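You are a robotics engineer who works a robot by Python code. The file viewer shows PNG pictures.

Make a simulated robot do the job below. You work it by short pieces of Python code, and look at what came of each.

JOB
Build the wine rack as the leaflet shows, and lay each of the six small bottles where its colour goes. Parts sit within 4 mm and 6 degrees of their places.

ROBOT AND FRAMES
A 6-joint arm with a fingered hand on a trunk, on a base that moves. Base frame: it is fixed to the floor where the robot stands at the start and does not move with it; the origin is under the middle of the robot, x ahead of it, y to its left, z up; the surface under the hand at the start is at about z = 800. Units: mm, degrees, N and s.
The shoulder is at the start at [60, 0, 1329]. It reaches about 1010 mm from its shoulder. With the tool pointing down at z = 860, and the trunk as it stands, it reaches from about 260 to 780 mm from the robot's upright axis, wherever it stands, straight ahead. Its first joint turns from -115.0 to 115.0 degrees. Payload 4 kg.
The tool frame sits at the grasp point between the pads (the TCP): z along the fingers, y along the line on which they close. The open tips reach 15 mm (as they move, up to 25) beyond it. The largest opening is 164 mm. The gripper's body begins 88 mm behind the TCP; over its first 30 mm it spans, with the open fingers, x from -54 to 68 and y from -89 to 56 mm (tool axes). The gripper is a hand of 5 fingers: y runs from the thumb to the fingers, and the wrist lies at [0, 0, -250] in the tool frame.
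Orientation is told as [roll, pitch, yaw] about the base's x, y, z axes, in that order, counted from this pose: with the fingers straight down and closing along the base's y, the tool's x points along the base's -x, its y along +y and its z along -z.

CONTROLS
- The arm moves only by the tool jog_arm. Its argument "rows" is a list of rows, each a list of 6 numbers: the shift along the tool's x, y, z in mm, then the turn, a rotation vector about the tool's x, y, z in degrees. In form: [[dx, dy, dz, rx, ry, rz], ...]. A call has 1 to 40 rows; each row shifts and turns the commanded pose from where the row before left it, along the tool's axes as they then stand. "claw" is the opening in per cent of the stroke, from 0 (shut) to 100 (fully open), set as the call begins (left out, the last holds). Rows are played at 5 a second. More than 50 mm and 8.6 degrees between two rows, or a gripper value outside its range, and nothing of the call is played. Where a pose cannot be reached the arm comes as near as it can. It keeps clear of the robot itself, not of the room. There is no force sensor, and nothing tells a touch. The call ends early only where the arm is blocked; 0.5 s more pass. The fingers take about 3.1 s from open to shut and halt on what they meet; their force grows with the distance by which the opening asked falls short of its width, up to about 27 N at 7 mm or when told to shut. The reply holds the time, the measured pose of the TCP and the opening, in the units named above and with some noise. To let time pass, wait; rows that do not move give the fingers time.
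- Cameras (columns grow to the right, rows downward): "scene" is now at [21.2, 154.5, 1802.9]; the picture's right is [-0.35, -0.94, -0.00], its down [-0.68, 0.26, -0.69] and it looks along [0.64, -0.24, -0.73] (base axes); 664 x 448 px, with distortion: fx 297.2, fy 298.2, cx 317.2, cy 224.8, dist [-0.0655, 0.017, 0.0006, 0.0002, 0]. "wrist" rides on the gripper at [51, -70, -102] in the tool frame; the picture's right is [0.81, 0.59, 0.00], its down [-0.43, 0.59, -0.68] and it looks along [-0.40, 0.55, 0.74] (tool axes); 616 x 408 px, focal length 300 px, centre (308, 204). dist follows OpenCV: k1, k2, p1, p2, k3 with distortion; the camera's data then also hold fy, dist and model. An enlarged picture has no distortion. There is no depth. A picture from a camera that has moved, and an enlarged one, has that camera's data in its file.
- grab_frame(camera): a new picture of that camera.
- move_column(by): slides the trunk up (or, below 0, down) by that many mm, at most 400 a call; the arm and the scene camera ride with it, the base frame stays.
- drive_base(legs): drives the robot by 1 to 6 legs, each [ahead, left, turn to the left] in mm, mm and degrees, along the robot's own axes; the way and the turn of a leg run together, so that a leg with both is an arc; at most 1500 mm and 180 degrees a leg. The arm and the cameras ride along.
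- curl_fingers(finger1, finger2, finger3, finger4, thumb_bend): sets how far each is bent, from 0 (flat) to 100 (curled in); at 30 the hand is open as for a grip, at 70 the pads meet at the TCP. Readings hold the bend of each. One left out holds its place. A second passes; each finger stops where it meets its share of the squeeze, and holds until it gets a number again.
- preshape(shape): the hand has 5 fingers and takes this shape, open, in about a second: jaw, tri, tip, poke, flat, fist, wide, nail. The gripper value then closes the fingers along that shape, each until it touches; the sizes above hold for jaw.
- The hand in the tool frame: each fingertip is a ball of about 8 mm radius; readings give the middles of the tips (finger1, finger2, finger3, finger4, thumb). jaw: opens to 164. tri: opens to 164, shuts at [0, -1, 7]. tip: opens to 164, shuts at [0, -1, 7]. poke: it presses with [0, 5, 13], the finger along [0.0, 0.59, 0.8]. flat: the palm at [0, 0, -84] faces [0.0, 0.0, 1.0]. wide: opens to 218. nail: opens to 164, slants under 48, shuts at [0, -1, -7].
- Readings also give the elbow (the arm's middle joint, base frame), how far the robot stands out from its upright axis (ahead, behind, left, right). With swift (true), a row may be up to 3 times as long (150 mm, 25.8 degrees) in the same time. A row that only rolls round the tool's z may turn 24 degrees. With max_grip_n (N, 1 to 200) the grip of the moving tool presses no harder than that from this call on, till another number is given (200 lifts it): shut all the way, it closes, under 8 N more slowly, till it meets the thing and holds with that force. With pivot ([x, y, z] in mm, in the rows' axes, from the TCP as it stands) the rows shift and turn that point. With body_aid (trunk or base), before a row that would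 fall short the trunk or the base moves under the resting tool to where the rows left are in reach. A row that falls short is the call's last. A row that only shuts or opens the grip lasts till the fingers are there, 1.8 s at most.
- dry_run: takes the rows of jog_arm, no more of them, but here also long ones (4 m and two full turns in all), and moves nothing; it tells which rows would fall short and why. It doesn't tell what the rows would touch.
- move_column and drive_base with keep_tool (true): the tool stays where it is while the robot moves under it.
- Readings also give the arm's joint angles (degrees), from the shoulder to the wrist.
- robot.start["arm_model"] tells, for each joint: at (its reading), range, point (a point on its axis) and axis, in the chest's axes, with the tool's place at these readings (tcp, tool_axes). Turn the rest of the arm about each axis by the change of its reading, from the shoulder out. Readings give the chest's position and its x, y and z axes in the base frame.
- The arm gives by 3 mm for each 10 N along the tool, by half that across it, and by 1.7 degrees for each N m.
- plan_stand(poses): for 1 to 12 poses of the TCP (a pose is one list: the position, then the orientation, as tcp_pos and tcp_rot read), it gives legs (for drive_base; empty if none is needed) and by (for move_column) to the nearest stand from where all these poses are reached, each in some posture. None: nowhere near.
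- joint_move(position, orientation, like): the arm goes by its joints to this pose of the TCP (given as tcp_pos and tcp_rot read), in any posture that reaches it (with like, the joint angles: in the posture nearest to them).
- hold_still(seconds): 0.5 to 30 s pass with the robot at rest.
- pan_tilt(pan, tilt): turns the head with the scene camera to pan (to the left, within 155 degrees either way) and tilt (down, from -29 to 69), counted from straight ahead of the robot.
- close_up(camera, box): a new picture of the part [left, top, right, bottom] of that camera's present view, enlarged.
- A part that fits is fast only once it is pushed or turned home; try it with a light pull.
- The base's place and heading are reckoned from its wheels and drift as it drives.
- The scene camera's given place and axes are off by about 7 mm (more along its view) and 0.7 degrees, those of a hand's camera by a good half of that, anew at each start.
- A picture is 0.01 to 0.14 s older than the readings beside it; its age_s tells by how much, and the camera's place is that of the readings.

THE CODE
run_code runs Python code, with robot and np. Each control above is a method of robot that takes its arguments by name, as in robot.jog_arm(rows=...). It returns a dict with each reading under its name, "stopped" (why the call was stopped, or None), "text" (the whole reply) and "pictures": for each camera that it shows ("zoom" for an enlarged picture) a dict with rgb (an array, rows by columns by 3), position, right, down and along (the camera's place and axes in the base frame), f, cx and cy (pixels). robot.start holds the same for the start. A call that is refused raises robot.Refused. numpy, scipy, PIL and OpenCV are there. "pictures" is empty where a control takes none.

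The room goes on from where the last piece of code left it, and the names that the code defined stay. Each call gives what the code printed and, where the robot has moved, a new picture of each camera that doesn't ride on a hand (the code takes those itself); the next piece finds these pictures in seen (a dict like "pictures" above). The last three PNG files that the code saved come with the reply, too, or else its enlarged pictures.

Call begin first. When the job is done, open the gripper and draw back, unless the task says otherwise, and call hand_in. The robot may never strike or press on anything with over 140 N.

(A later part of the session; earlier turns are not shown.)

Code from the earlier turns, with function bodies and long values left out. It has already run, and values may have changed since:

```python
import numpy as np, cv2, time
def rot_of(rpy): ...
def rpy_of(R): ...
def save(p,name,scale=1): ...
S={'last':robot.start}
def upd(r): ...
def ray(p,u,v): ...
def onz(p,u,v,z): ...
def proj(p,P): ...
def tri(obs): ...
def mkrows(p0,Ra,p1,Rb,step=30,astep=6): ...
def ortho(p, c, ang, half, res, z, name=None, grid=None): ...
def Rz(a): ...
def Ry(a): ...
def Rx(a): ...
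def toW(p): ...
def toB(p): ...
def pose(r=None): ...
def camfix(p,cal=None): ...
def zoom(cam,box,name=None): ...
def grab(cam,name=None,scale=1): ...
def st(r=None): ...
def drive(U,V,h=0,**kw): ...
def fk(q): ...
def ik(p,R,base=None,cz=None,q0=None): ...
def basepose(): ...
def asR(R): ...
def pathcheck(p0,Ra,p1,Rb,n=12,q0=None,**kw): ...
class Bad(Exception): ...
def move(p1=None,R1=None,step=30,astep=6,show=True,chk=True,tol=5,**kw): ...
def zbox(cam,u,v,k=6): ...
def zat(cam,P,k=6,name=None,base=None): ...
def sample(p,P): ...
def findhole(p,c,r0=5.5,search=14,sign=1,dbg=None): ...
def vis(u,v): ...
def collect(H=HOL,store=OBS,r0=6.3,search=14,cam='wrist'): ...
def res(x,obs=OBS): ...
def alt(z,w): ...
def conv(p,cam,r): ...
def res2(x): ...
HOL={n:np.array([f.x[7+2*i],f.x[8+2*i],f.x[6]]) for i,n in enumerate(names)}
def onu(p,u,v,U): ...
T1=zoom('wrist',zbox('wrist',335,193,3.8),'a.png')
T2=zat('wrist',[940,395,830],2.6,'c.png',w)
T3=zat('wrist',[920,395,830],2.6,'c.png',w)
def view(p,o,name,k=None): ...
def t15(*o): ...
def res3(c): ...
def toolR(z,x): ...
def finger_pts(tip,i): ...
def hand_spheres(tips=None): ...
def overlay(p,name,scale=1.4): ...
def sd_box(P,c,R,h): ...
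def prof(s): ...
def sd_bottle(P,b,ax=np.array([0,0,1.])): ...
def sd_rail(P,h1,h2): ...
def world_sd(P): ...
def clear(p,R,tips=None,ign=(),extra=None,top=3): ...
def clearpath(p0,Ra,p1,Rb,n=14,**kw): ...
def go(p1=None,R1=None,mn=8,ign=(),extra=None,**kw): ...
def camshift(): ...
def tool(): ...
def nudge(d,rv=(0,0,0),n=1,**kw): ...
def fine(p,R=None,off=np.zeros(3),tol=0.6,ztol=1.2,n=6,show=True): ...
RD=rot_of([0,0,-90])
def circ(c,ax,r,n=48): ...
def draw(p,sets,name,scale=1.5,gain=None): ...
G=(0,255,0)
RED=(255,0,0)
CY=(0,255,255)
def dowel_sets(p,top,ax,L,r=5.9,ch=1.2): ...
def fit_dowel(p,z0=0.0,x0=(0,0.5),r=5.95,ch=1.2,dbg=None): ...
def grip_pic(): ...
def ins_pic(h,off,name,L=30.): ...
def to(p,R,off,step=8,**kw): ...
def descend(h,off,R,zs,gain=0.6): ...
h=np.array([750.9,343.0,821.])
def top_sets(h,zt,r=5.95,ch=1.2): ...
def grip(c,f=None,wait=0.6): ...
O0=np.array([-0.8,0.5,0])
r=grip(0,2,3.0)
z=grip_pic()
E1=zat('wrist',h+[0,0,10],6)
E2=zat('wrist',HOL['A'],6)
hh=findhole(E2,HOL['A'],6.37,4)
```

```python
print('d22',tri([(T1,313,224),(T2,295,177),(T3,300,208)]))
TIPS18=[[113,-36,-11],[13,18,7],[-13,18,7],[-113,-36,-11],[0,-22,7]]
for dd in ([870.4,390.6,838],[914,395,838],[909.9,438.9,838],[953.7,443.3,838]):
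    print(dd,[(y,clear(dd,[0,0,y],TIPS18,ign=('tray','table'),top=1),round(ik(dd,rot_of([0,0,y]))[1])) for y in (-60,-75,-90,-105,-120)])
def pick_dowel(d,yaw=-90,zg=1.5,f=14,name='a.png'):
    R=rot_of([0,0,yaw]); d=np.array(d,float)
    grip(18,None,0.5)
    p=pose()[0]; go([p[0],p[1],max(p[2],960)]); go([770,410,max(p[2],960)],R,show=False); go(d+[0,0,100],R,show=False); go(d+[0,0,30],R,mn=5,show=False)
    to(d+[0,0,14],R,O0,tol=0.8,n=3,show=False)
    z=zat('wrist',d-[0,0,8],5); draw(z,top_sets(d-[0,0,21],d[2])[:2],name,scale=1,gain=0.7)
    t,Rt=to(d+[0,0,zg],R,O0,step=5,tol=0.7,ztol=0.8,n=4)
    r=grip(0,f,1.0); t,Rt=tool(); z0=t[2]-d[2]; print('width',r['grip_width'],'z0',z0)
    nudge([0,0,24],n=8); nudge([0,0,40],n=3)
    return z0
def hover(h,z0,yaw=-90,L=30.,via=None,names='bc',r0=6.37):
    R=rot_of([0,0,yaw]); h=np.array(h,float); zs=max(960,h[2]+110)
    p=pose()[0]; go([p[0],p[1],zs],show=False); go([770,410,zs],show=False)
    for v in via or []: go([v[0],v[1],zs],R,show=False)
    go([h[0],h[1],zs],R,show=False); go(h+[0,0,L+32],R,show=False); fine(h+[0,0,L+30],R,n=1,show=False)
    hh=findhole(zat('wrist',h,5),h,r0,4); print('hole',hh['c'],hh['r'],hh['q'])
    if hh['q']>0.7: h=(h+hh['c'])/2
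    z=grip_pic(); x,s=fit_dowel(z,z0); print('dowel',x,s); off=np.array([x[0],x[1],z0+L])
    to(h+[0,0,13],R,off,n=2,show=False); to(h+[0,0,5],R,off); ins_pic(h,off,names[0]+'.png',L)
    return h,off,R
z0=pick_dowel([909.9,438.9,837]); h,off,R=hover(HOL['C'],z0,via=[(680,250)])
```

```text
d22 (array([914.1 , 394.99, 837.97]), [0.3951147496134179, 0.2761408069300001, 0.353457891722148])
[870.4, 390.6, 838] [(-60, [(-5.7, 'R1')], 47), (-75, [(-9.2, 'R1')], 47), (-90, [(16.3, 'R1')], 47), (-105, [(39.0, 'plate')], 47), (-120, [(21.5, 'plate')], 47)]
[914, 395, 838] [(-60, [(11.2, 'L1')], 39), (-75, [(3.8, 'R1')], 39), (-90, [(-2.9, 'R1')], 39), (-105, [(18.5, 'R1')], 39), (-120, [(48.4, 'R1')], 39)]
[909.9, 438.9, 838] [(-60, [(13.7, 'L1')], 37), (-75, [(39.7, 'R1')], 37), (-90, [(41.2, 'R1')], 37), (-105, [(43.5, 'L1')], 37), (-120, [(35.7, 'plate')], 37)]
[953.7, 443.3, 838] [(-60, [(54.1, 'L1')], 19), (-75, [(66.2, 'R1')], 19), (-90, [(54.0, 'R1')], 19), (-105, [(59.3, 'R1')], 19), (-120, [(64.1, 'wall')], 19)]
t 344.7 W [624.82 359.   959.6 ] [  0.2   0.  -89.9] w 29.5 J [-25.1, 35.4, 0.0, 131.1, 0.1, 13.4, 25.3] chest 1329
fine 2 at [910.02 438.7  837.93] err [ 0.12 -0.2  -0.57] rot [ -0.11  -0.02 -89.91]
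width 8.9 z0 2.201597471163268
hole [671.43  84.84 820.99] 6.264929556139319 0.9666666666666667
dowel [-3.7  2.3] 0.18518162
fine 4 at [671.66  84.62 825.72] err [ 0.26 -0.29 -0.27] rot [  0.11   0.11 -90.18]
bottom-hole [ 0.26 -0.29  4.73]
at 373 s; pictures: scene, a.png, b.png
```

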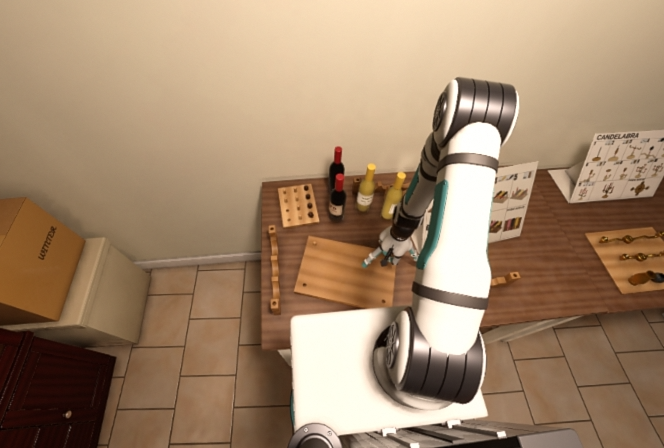

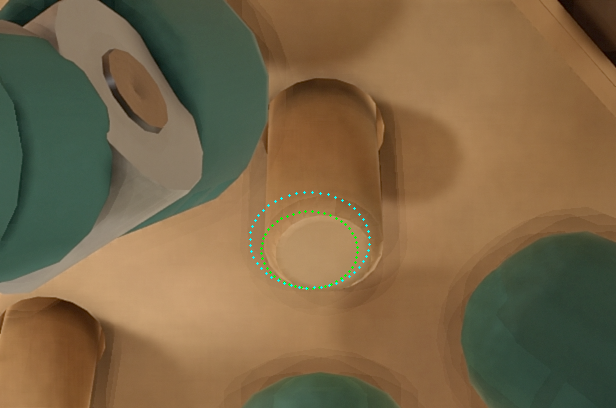

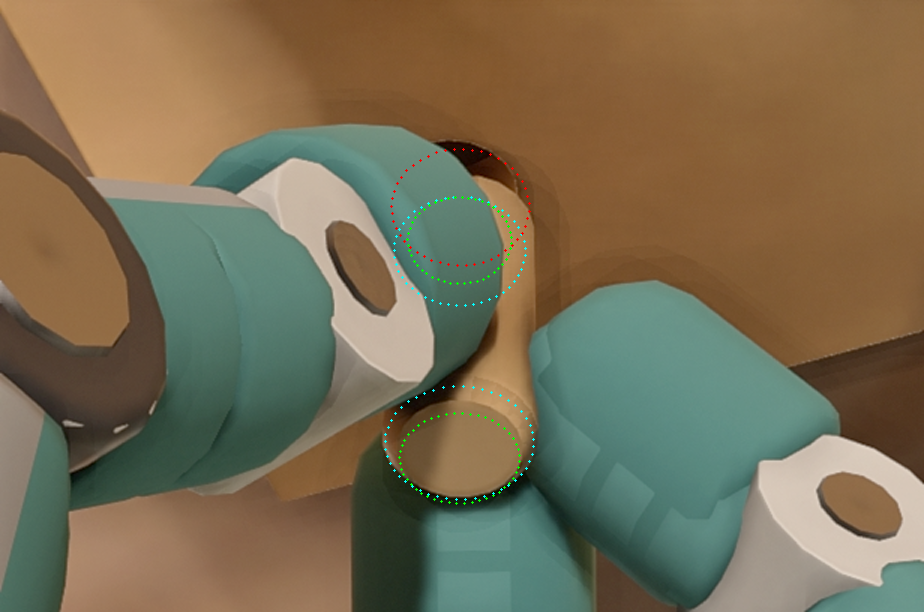

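```python
DL=32.
def ins_pic(h,off,name,L=32.):
    z=grip_pic(); t,R=z['tool']; bot=t+R@off; S['ip']=z
    draw(z,dowel_sets(z,off-[0,0,L],[0,0,1],L)+[(circ(h,[0,0,1],6.37),RED)],name,gain=0.7); print('bottom-hole',bot-h); return z
def adj(h,off,db=(0,0),dh=(0,0),zoff=None,z=None,sc=1.5):
    z=z or S['ip']; t,R=z['tool']; zoff=off[2] if zoff is None else zoff
    uv=proj(z,t+R@off)[0]+np.array(db)/sc; o,d=ray(z,*uv); o=R.T@(o-t); d=R.T@d; off2=o+d*(zoff-o[2])/d[2]
    uv=proj(z,h)[0]+np.array(dh)/sc; h2=onz(z,*uv,h[2]); print('off',off2,'h',h2); return h2,off2
h2,off=adj(h,off,(8,-22),(-2,-9),33.2); h=(h+h2*2)/3
fine(h+[0,0,3.5],R,off); ins_pic(h,off,'a.png')
descend(h,off,R,[0,-3,-7],0.5); ins_pic(h,off,'b.png')
```

```text
Traceback (most recent call last):
  File "code49", line 10, in <module>
    h2,off=adj(h,off,(8,-22),(-2,-9),33.2); h=(h+h2*2)/3
           ~~~^^^^^^^^^^^^^^^^^^^^^^^^^^^^
  File "code49", line 7, in adj
    z=z or S['ip']; t,R=z['tool']; zoff=off[2] if zoff is None else zoff
           ~^^^^^^
KeyError: 'ip'
at 373 s; pictures: none, as the robot has not moved
```

```python
S['ip']=grip_pic()
h2,off=adj(h,off,(8,-22),(-2,-9),33.2); h=(h+h2*2)/3
fine(h+[0,0,3.5],R,off); ins_pic(h,off,'a.png')
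descend(h,off,R,[0,-3,-7],0.5); ins_pic(h,off,'b.png')
```

```text
off [-2.1   1.36 33.2 ] h [670.51  85.34 820.99]
fine 6 at [671.82  83.28 824.07] err [ 1.01 -1.91 -0.43] rot [  0.11   0.12 -90.07]
bottom-hole [ 1.01 -1.91  3.07]
  dz 0 bottom-hole [0.98 0.16 1.22] w 8.0
  dz -3 bottom-hole [ 0.68  0.56 -3.11] w 8.0
  dz -7 bottom-hole [-0.45 -0.06 -7.43] w 8.4
bottom-hole [-0.45 -0.06 -7.43]
at 380 s; pictures: scene, a.png, b.png
```

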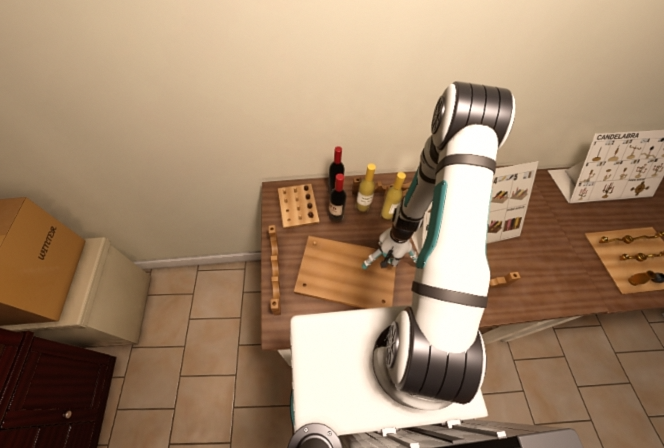

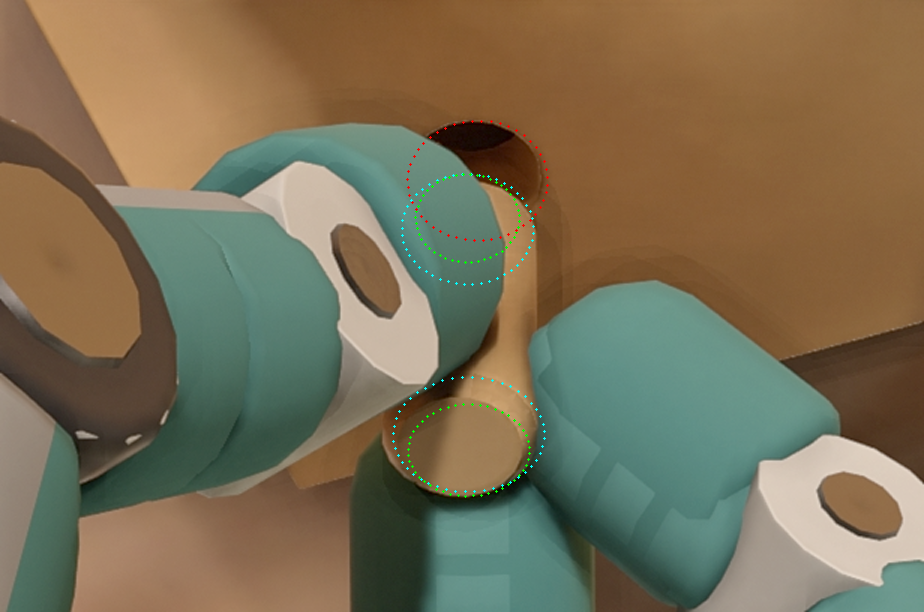

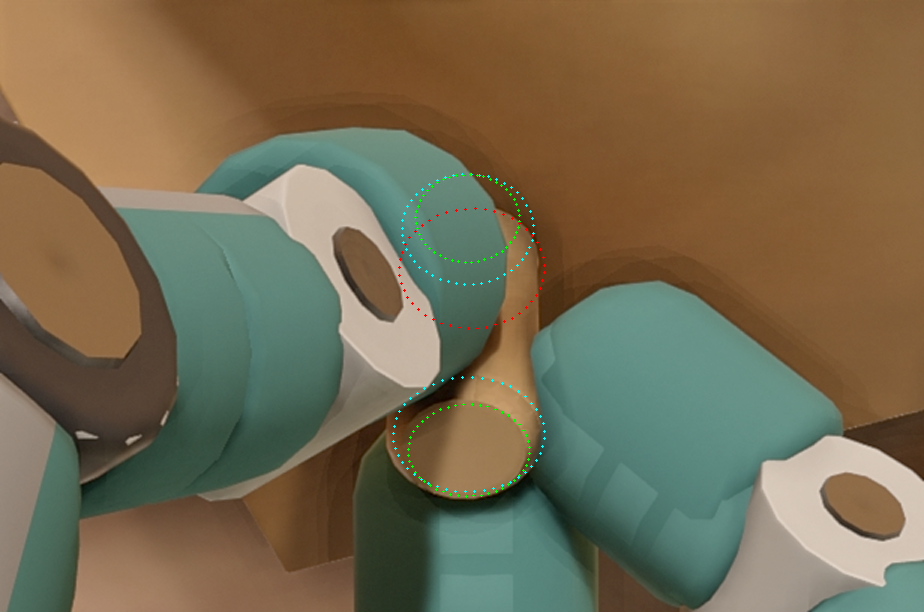

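```python
def finish(h,off,R,depth=16,name='a.png',prot=16):
    descend(h,off,R,[-depth+4,-depth+1,-depth-1.5],0.3); nudge([0,0,1]); grip(17); nudge([0,0,12],n=3); nudge([0,0,30],n=2)
    z=zat('wrist',h+[0,0,8],6); draw(z,top_sets(h,h[2]+prot),name,scale=1,gain=0.7)
def hover(h,z0,yaw=-90,L=32.,via=None,name='c.png',r0=6.37):
    R=rot_of([0,0,yaw]); h=np.array(h,float); zs=max(960,h[2]+110)
    p=pose()[0]; go([p[0],p[1],zs],show=False); go([770,410,zs],show=False)
    for v in via or []: go([v[0],v[1],zs],R,show=False)
    go([h[0],h[1],zs],R,show=False); go(h+[0,0,L+32],R,show=False); fine(h+[0,0,L+30],R,n=1,show=False)
    hh=findhole(zat('wrist',h,5),h,r0,4); print('hole',hh['c'],hh['r'],hh['q'])
    if hh['q']>0.7: h=(h+hh['c'])/2
    z=grip_pic(); x,s=fit_dowel(z,z0); print('dowel',x,s); off=np.array([x[0]+0.4,x[1]-0.5,z0+L])
    to(h+[0,0,13],R,off,n=2,show=False); to(h+[0,0,5],R,off,n=4,tol=0.8); ins_pic(h,off,name,L)
    return h,off,R
finish(h,off,R)
go([671,100,960],show=False); go([680,250,960],show=False)
z0=pick_dowel([953.9,444.0,837.3],name='b.png'); h,off,R=hover(HOL['A'],z0,yaw=-110)
```

```text
dz -12 bottom-hole [ -0.41  -0.42 -11.96] w 8.4
  dz -15 bottom-hole [  1.24  -0.61 -14.65] w 8.5
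  dz -17.5 bottom-hole [  0.3   -0.34 -17.16] w 9.2
Traceback (most recent call last):
  File "code51", line 16, in <module>
    go([671,100,960],show=False); go([680,250,960],show=False)
    ~~^^^^^^^^^^^^^^^^^^^^^^^^^^
  File "code31", line 38, in go
    if c[0][0]<mn: raise Bad('clearance %s'%c)
                   ^^^^^^^^^^^^^^^^^^^^^^^^^^^
Bad: clearance [(5.4, 'leaflet'), (40.7, 'P'), (49.4, 'plate')]
at 387 s; pictures: scene, a.png
```

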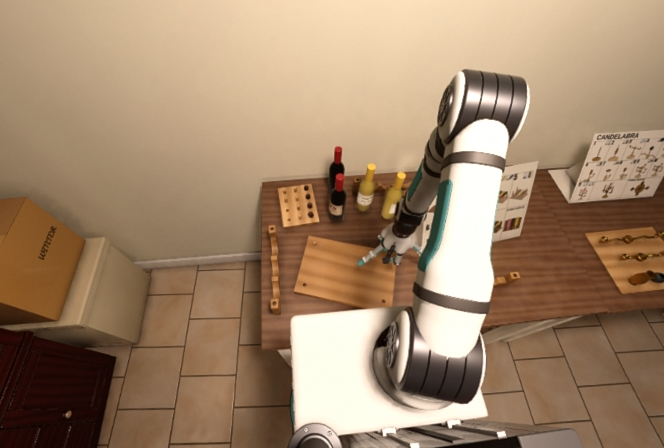

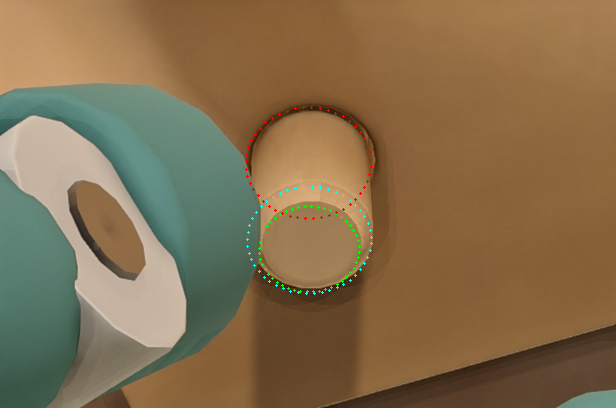

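```python
go([665,150,900],mn=3,show=False); go([680,250,960],show=False)
z0=pick_dowel([953.9,444.0,837.3],name='b.png')
TIPSC=[[89,-29,5],[7,9,7],[-7,9,7],[-89,-29,5],[0,-11,7]]
print([(y,clear(HOL['A']+[0,0,17],[0,0,y],TIPS18,ign=('plate','table'),top=1)) for y in (-30,-45,-60,-90,-120,-140,-160)])
```

```text
t 391.4 W [679.63 247.85 961.1 ] [  0.2   0.1 -90.2] w 29.5 J [-6.7, 36.5, 0.0, 127.6, 0.4, 15.7, 6.8] chest 1328
fine 1 at [953.97 444.   838.5 ] err [ 0.07 -0.   -0.3 ] rot [  0.14  -0.   -90.09]
width 8.9 z0 2.3602747496776146
[(-30, [(25.8, 'L1')]), (-45, [(26.3, 'L1')]), (-60, [(-2.5, 'L1')]), (-90, [(-5.4, 'L1')]), (-120, [(-5.0, 'L1')]), (-140, [(-10.0, 'L1')]), (-160, [(5.9, 'L1')])]
at 406 s; pictures: scene, b.png
```

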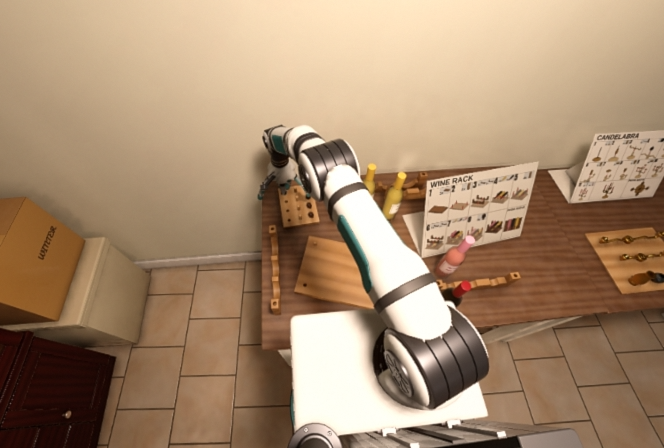

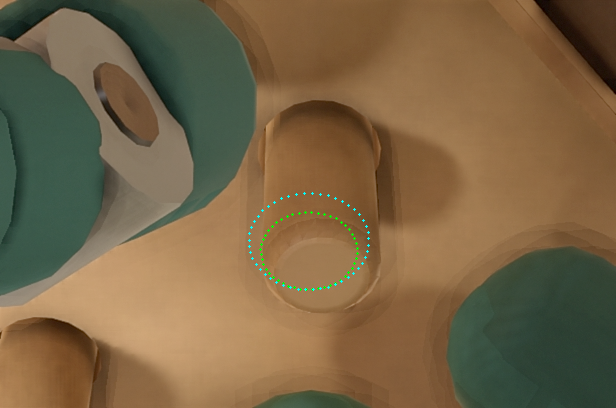

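```python
h,off,R=hover(HOL['A'],z0-0.7,yaw=-30,via=[(650,360)])
```

```text
hole [596.96 389.96 820.99] 6.26345484215467 0.925
dowel [-2.8  2.7] 0.18006714
fine 3 at [597.68 390.48 825.69] err [ 0.17  0.42 -0.3 ] rot [ -0.12   0.11 -30.07]
bottom-hole [0.17 0.42 4.7 ]
at 420 s; pictures: scene, c.png
```

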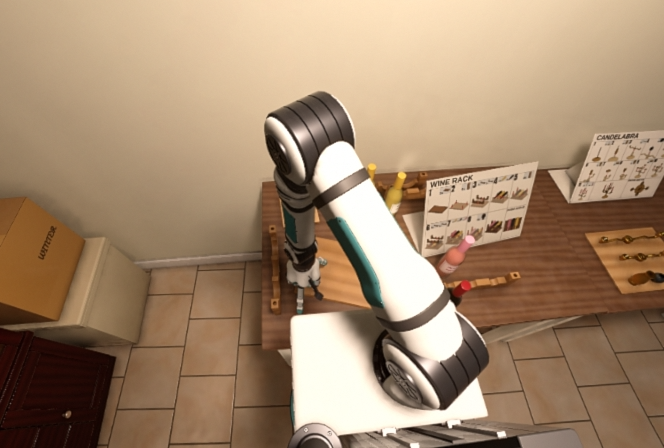

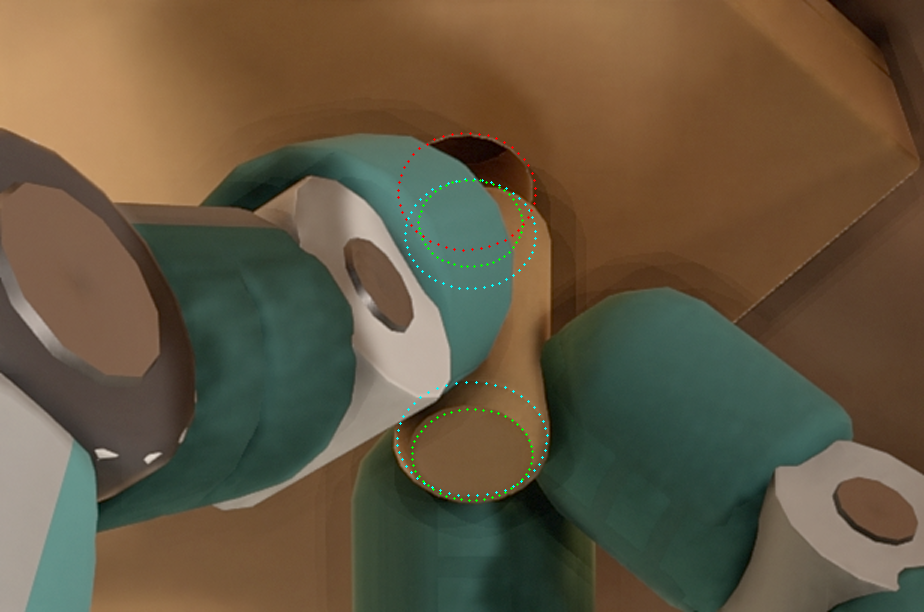

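```python
h2,off=adj(h,off,(15,5),(-1,0)); h=(h+h2)/2
fine(h+[0,0,3],R,off,n=4,tol=0.8)
descend(h,off,R,[0,-3,-7],0.5); ins_pic(h,off,'b.png')
```

```text
off [-1.62  3.45 33.66] h [597.54 389.98 820.99]
fine 1 at [597.27 389.96 824.92] err [-0.25 -0.06  0.92] rot [ -0.09   0.08 -30.09]
  dz 0 bottom-hole [ 1.22  1.17 -1.1 ] w 8.8
  dz -3 bottom-hole [ 0.33 -0.74 -2.68] w 8.8
  dz -7 bottom-hole [ 0.6   0.49 -4.5 ] w 8.8
bottom-hole [ 0.6   0.49 -4.5 ]
at 423 s; pictures: scene, b.png
```

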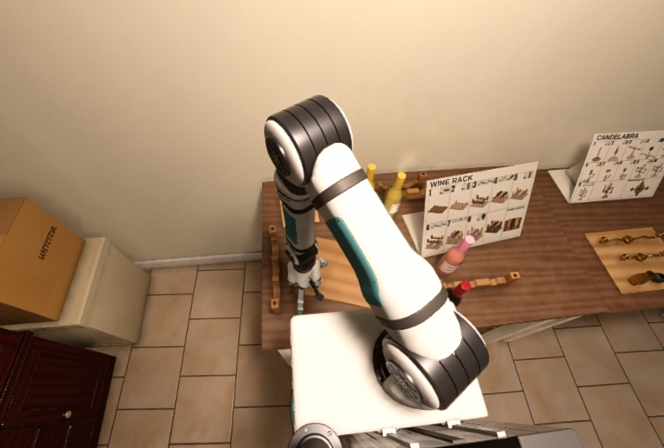

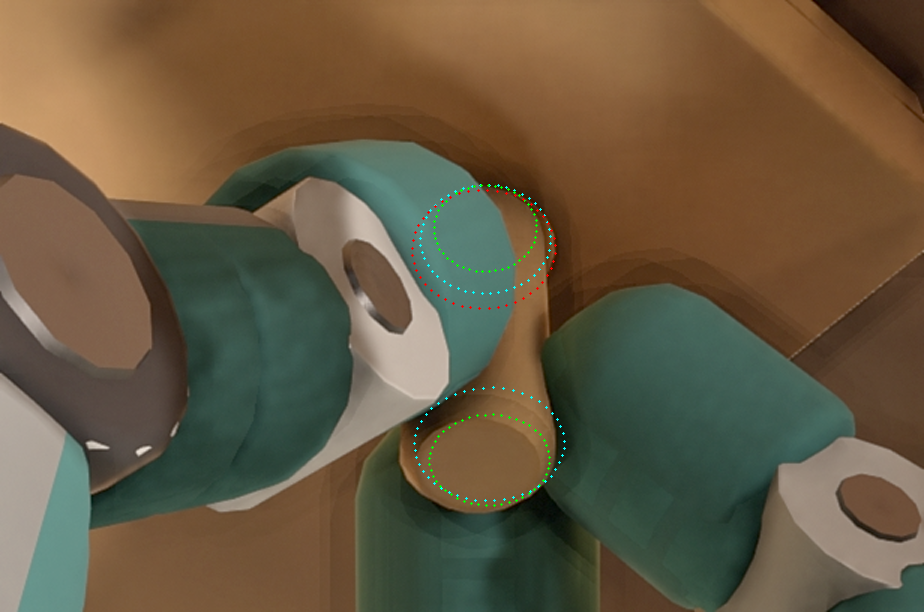

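```python
descend(h,off,R,[-8],0.5); t,Rt=tool(); 
if (t+Rt@off-h)[2]>-6: raise Bad('stuck')
finish(h,off,R)
print([(y,clear(HOL['D']+[0,0,17],[0,0,y],TIPS18,ign=('plate','table'),top=1),ik(HOL['D']+[0,0,17],rot_of([0,0,y]))) for y in (-30,-60,-90,-120)])
print(ik(HOL['D']+[0,0,139],RD))
```

```text
dz -8 bottom-hole [ 1.11  0.84 -4.81] w 9.2
Traceback (most recent call last):
  File "code55", line 3, in <module>
    if (t+Rt@off-h)[2]>-6: raise Bad('stuck')
                           ^^^^^^^^^^^^^^^^^^
Bad: stuck
at 424 s; pictures: scene
```

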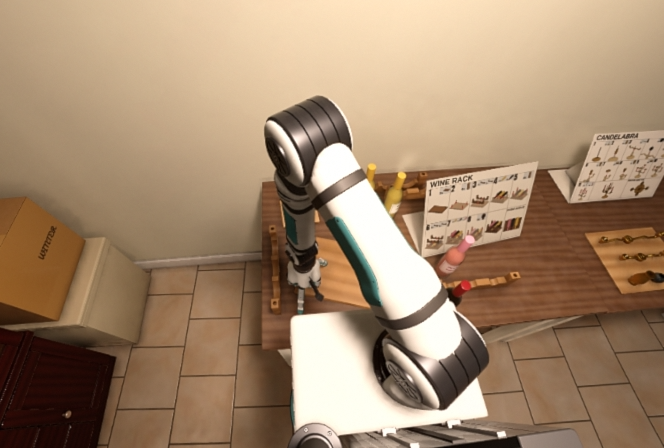

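```python
ins_pic(h,off,'a.png')
nudge([0,0,6],n=3); nudge([0,0,10],n=3); ins_pic(h,off,'b.png')
```

```text
bottom-hole [ 1.11  0.84 -4.81]
bottom-hole [-1.23  0.33  4.29]
at 426 s; pictures: scene, a.png, b.png
```

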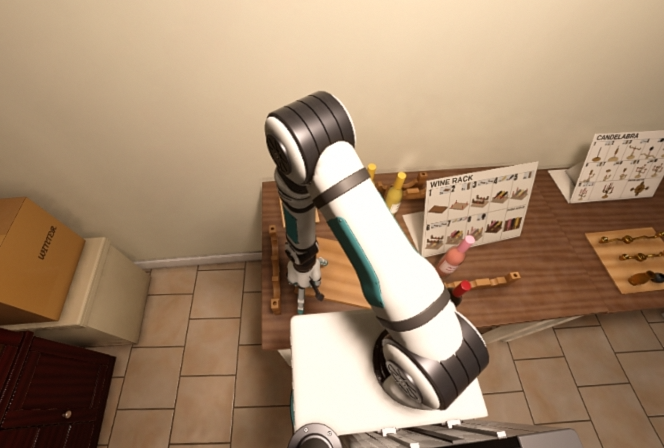

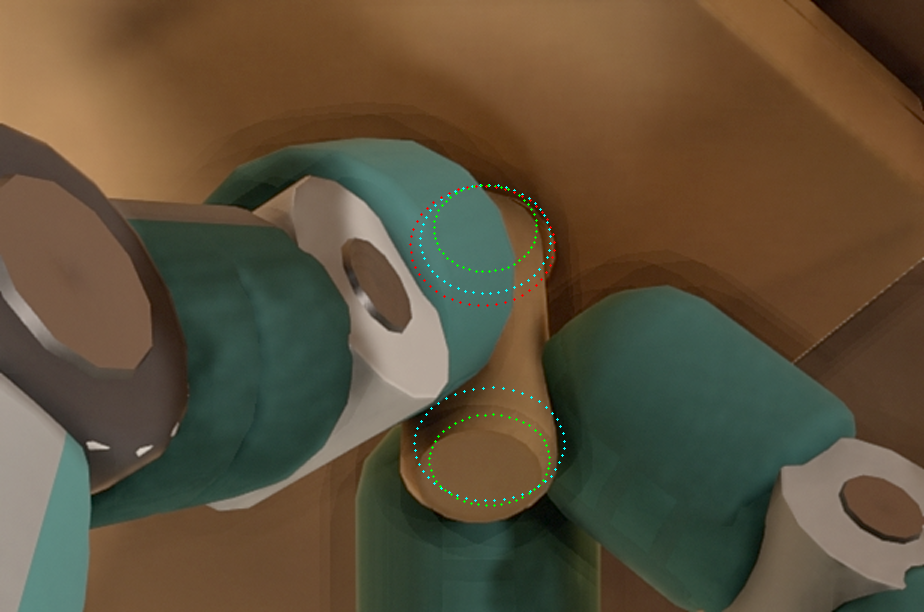

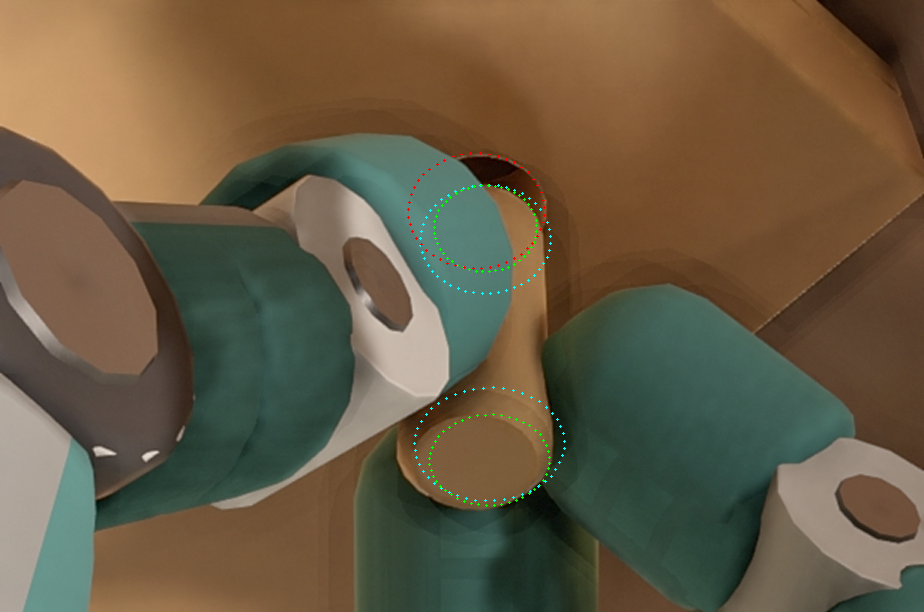

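```python
off=off+np.array([-0.59,0.81,0])*0.9-np.array([0.81,0.59,0])*0.4; off[2]=33.0
grip(0,7,0.5)
fine(h+[0,0,2.5],R,off,n=5,tol=0.6); ins_pic(h,off,'a.png')
descend(h,off,R,[-1,-4,-7],0.5); ins_pic(h,off,'b.png')
```

```text
fine 2 at [597.9  389.6  823.88] err [ 0.37 -0.42  0.38] rot [ -0.05  -0.04 -30.12]
bottom-hole [ 0.37 -0.42  2.88]
  dz -1 bottom-hole [-1.08 -0.38 -0.47] w 8.1
  dz -4 bottom-hole [ 0.64 -0.01 -2.91] w 7.8
  dz -7 bottom-hole [-0.05  0.73 -5.78] w 7.9
bottom-hole [-0.05  0.73 -5.78]
at 430 s; pictures: scene, a.png, b.png
```

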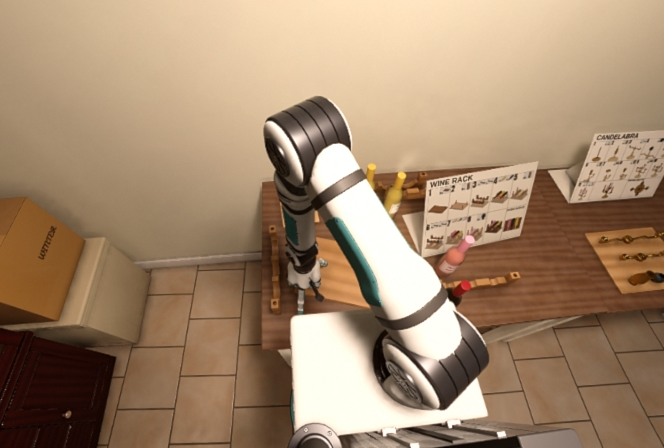

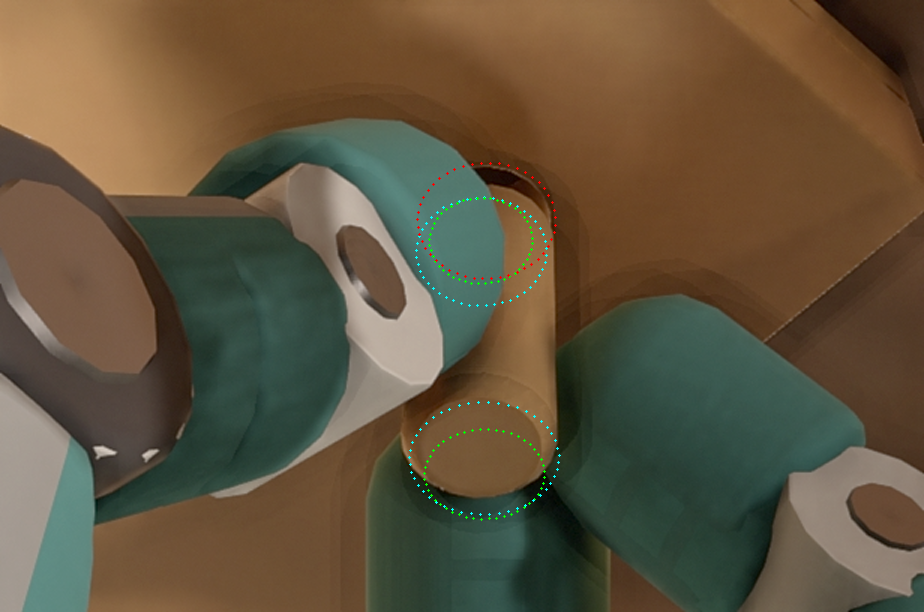

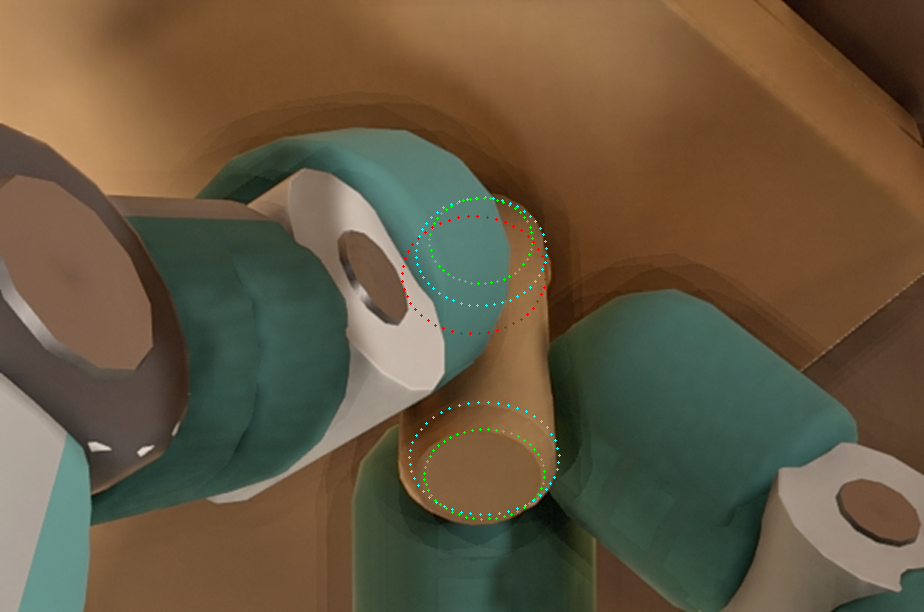

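```python
nudge([0,0,4],n=2); t,Rt=tool(); print(t)
nudge([0,0,3],n=2); upd(robot.hold_still(seconds=1))
z=grip_pic(); t,Rt=z['tool']; print(t)
x,s=fit_dowel(z,-2.5); print(x); off=np.array([x[0],x[1],29.5]); ins_pic(h,off,'a.png')
```

```text
[593.14 387.68 850.01]
[593.2  387.84 852.76]
[-1.  1.]
bottom-hole [-2.95 -1.82  2.27]
at 432 s; pictures: scene, a.png
```

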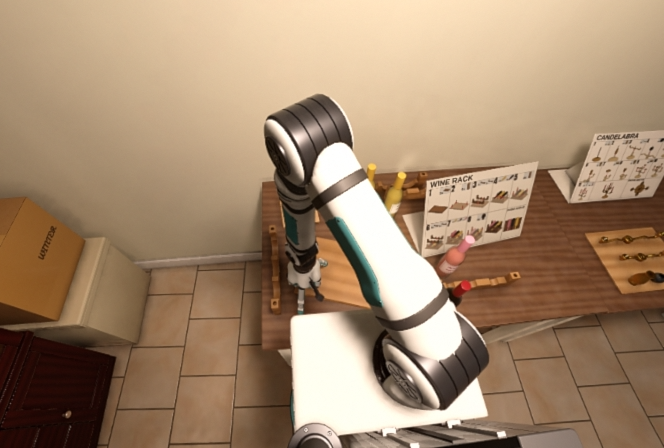

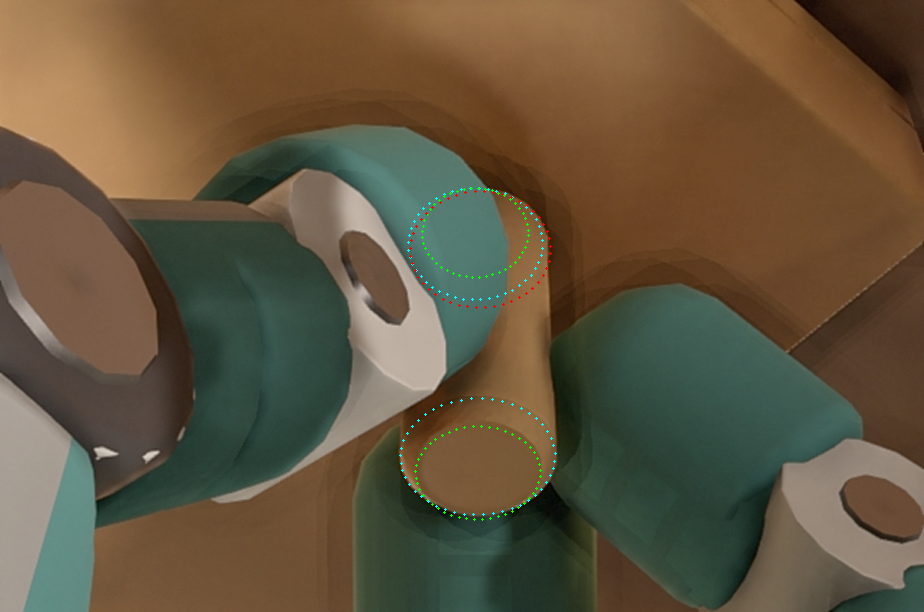

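```python
h2,off=adj(h,off,(5,2),(0,0))
fine(h+[0,0,2.5],R,off,n=5,tol=0.6); ins_pic(h,off,'a.png')
```

```text
off [-0.77  1.44 29.5 ] h [597.52 390.02 820.99]
fine 5 at [597.9  389.52 824.07] err [ 0.37 -0.5   0.58] rot [ -0.03  -0.05 -30.06]
bottom-hole [ 0.37 -0.5   3.08]
at 435 s; pictures: scene, a.png
```

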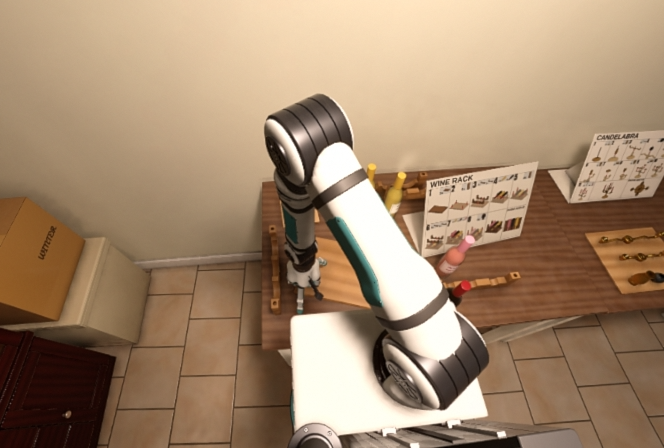

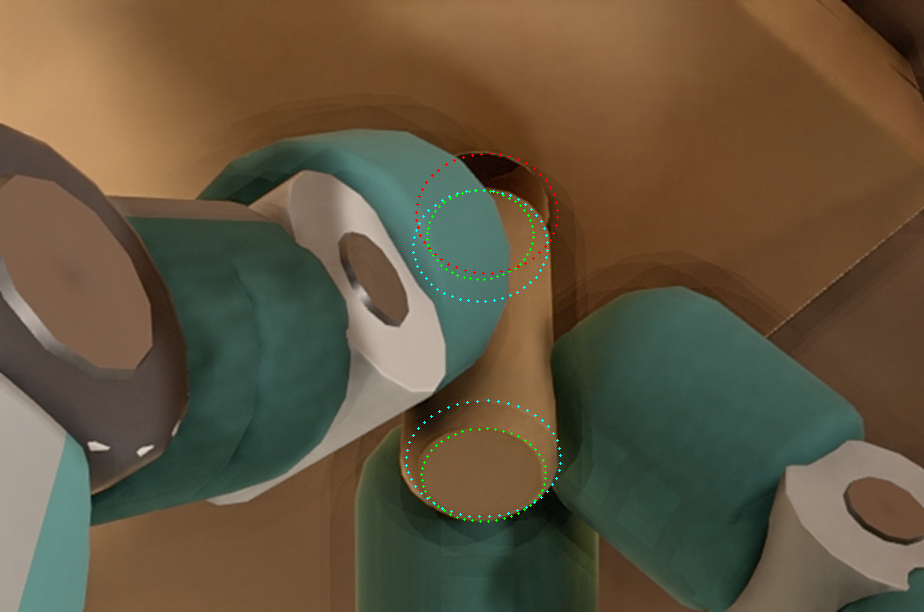

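```python
h2,off=adj(h,off,(2,0),(-6,-1)); h=(h+h2)/2
descend(h,off,R,[0.5],0.7); ins_pic(h,off,'a.png')
descend(h,off,R,[-2,-5],0.5); ins_pic(h,off,'b.png')
```

```text
off [-0.63  1.54 29.5 ] h [597.64 389.48 820.99]
  dz 0.5 bottom-hole [ 0.46  1.07 -0.67] w 8.5
bottom-hole [ 0.46  1.07 -0.67]
  dz -2 bottom-hole [ 0.88 -0.48 -0.34] w 8.5
  dz -5 bottom-hole [ 0.13  1.34 -5.6 ] w 8.5
bottom-hole [ 0.13  1.34 -5.6 ]
at 437 s; pictures: scene, a.png, b.png
```

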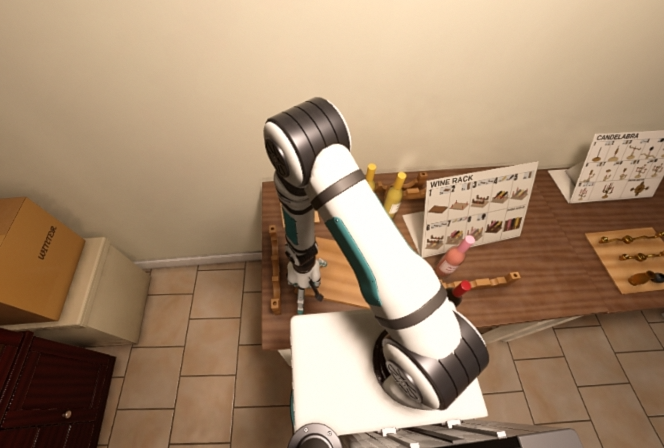

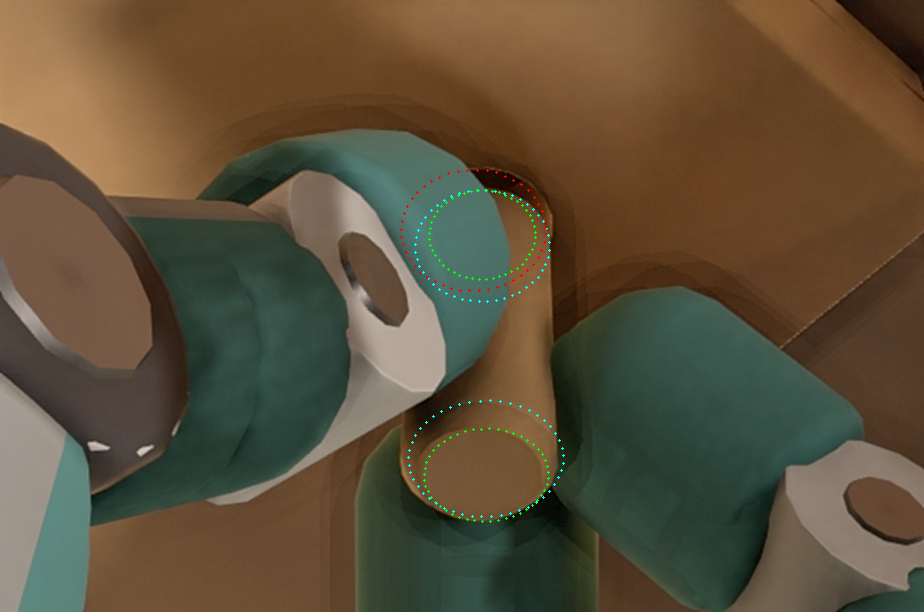

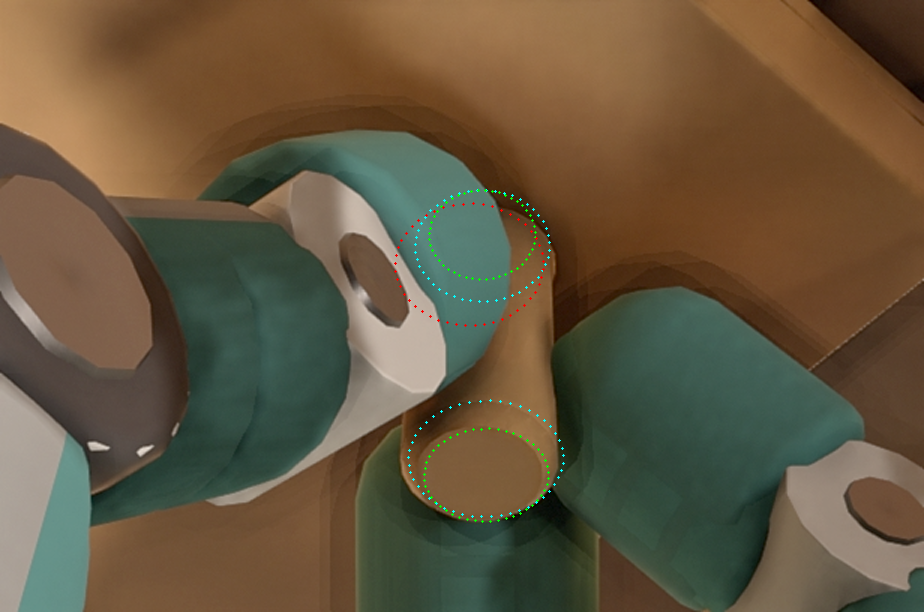

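```python
h=np.array([597.6,390.2,821])
finish(h,off,R,depth=12.5)
for y in (-30,-60,-90,-120): print(y,clear(HOL['D']+[0,0,17],[0,0,y],TIPS18,ign=('plate','table'),top=1),ik(HOL['D']+[0,0,17],rot_of([0,0,y])))
print(ik(HOL['D']+[0,0,139],RD),ik(HOL['D']+[0,0,70],RD))
```

```text
dz -8.5 bottom-hole [-0.03  0.33 -9.16] w 8.6
  dz -11.5 bottom-hole [ -0.87   0.33 -11.53] w 8.6
  dz -14.0 bottom-hole [  0.16  -0.05 -12.25] w 8.7
-30 [(67.5, 'S1')] (array([ 17.35,  57.67,   0.  , 139.36,   0.  , -17.03, -76.99]), np.float64(7.644414021021305))
-60 [(35.4, 'S1')] (array([ 17.35,  57.67,   0.  , 139.36,   0.  , -17.03, -46.99]), np.float64(7.644414021021305))
-90 [(22.0, 'R3')] (array([ 17.35,  57.67,   0.  , 139.36,   0.  , -17.03, -16.99]), np.float64(7.644414021021305))
-120 [(71.2, 'R3')] (array([ 17.35,  57.67,   0.  , 139.36,   0.  , -17.03,  13.01]), np.float64(7.644414021021305))
(array([ 17.35,  30.26,   0.  , 151.51,   0.  ,  -1.77, -16.99]), np.float64(-4.509492739157878)) (array([ 17.35,  46.53,   0.  , 145.33,   0.  , -11.87, -16.99]), np.float64(1.6654396867280923))
at 443 s; pictures: scene, a.png
```

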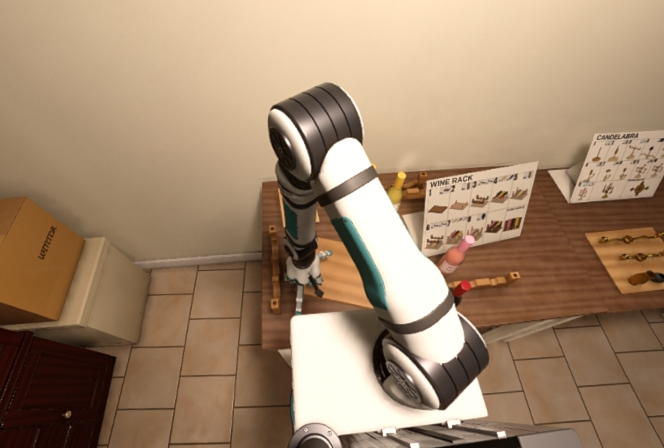

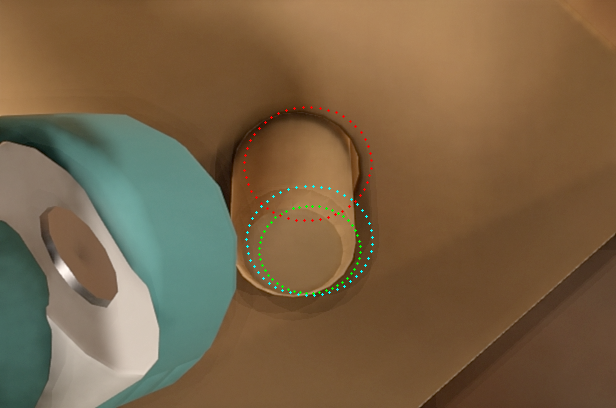

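```python
go([620,370,960],show=False)
z0=pick_dowel([870.4,390.6,837.3],yaw=-105,name='b.png',f=10)
p=pose()[0]; go([p[0],p[1],960],show=False); go([770,410,960],show=False); go([720,270,960],RD)
drive(115,200,0); st()
h=HOL['D'].copy(); R=rot_of([0,0,-50]); go(h+[0,0,130],R); go(h+[0,0,64],R); 
hh=findhole(zat('wrist',h,5),h,6.37,8,dbg='a.png'); print(hh['c'],hh['r'],hh['q'])
```

```text
t 445.3 W [619.19 367.29 960.2 ] [  0.    0.  -30.1] w 30.4 J [-26.7, 35.1, 0.0, 131.3, -0.2, 13.5, -32.7] chest 1330
fine 4 at [869.11 389.21 838.24] err [-1.29 -1.39 -0.56] rot [   0.02    0.11 -105.04]
width 8.8 z0 1.0943365445216386
t 465.4 W [721.14 268.86 958.3 ] [ -0.1   0.1 -89.7] w 8.8 J [-8.7, 40.0, 0.0, 119.5, 0.3, 20.5, 8.4] chest 1328
base [119.84 201.09   0.41]
t 466.7 W [609.52 270.65 957.9 ] [ -0.2   0.  -89.8] w 8.6 J [-8.8, 40.1, 0.0, 119.2, 0.0, 20.7, 8.9] chest 1328
t 468.7 W [515.11 130.74 950.4 ] [  0.3   0.1 -49.8] w 8.5 J [12.2, 35.7, 0.0, 134.3, 1.5, 9.9, -53.5] chest 1329
t 470.5 W [519.47 131.56 886.9 ] [ -0.3  -0.1 -50.3] w 8.2 J [11.5, 47.6, 0.0, 128.8, -5.2, 3.5, -45.6] chest 1329
[518.19 131.33 820.99] 6.265888190186388 0.8583333333333333
at 471 s; pictures: scene, b.png, a.png
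```

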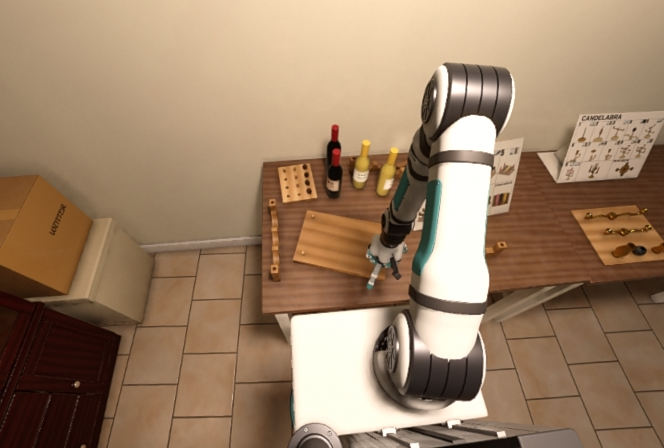

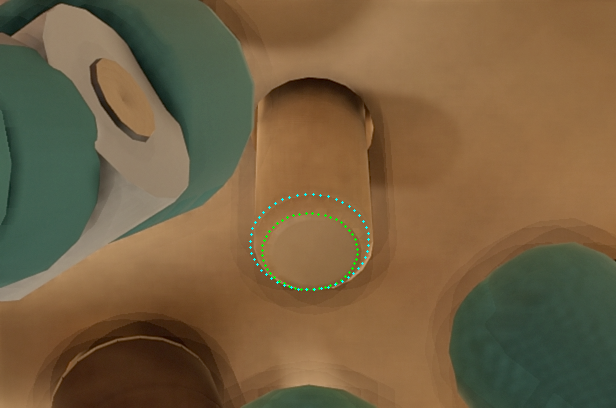

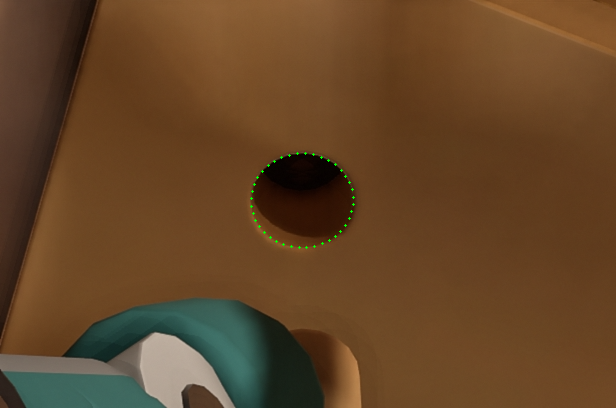

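```python
go(h+[0,0,110],R,show=False)
upd(robot.move_column(by=-100,keep_tool=True)); st()
def hover2(h,z0,R,L=32.,name='c.png',r0=6.37):
    h=np.array(h,float); go(h+[0,0,L+32],R,show=False); fine(h+[0,0,L+30],R,n=1,show=False)
    hh=findhole(zat('wrist',h,5),h,r0,5); print('hole',hh['c'],hh['r'],hh['q'])
    if hh['q']>0.7: h=(h+2*hh['c'])/3
    z=grip_pic(); x,s=fit_dowel(z,z0); print('dowel',x,s); off=np.array([x[0]+0.3,x[1]-0.4,z0+L])
    to(h+[0,0,13],R,off,n=2,show=False); to(h+[0,0,4],R,off,n=4,tol=0.8); ins_pic(h,off,name,L)
    return h,off
h,off=hover2(h,z0-0.7,R)
```

```text
t 473.5 W [519.1  131.17 931.1 ] [  0.3  -0.2 -49.9] w 8.0 J [12.0, 21.5, 0.0, 137.1, 0.5, 21.0, -52.2] chest 1230
hole [518.25 131.61 820.99] 6.224790281493317 0.8583333333333333
dowel [-0.6  0.8] 0.18905708
fine 3 at [518.09 132.37 823.98] err [-0.2   0.6  -1.02] rot [  0.14  -0.03 -50.  ]
bottom-hole [-0.2   0.6   2.98]
at 480 s; pictures: scene, c.png
```

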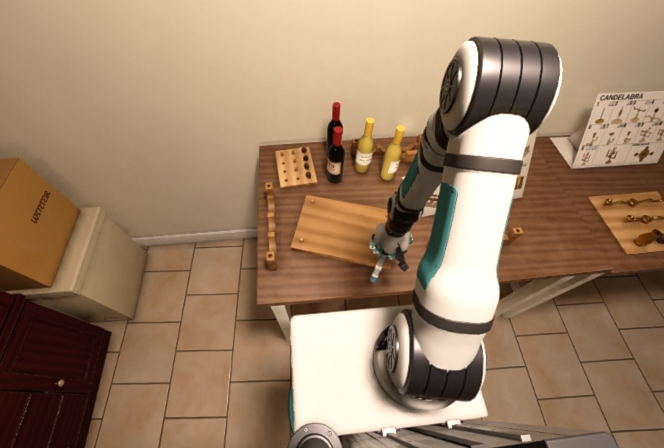

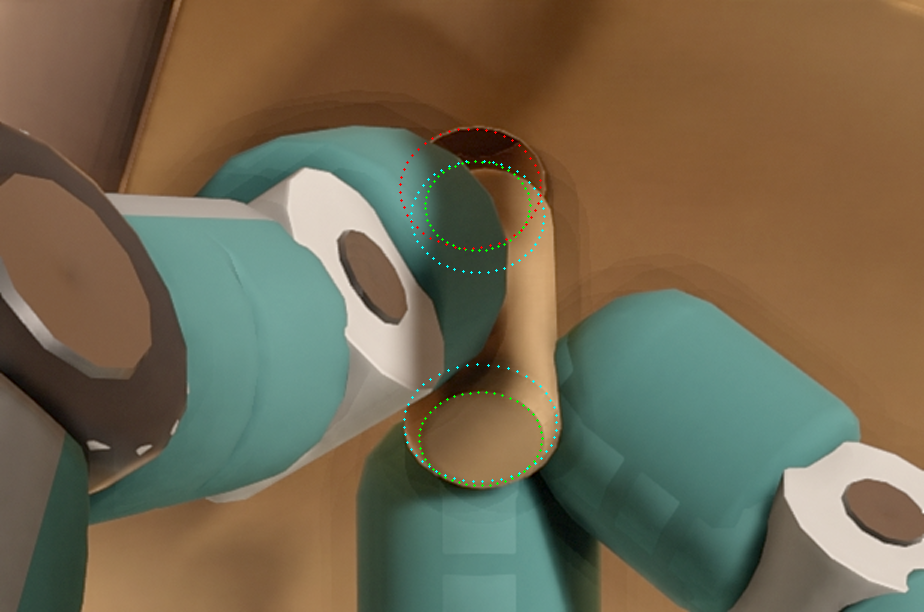

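```python
h2,off=adj(h,off,(8,7),(4,-2)); h=(h+h2)/2
fine(h+[0,0,2.5],R,off,n=4,tol=0.6)
descend(h,off,R,[0.3],0.7); ins_pic(h,off,'a.png')
descend(h,off,R,[-2.5,-5.5],0.5); ins_pic(h,off,'b.png')
```

```text
off [-0.16  1.43 32.39] h [518.06 132.12 820.99]
fine 4 at [518.48 132.34 822.82] err [ 0.31  0.4  -0.68] rot [  0.22  -0.04 -49.93]
  dz 0.3 bottom-hole [-1.28  0.86  0.15] w 8.5
bottom-hole [-1.28  0.86  0.15]
  dz -2.5 bottom-hole [ 1.47 -0.74 -1.8 ] w 8.5
  dz -5.5 bottom-hole [-0.41  0.29 -6.11] w 8.5
bottom-hole [-0.41  0.29 -6.11]
at 484 s; pictures: scene, a.png, b.png
```

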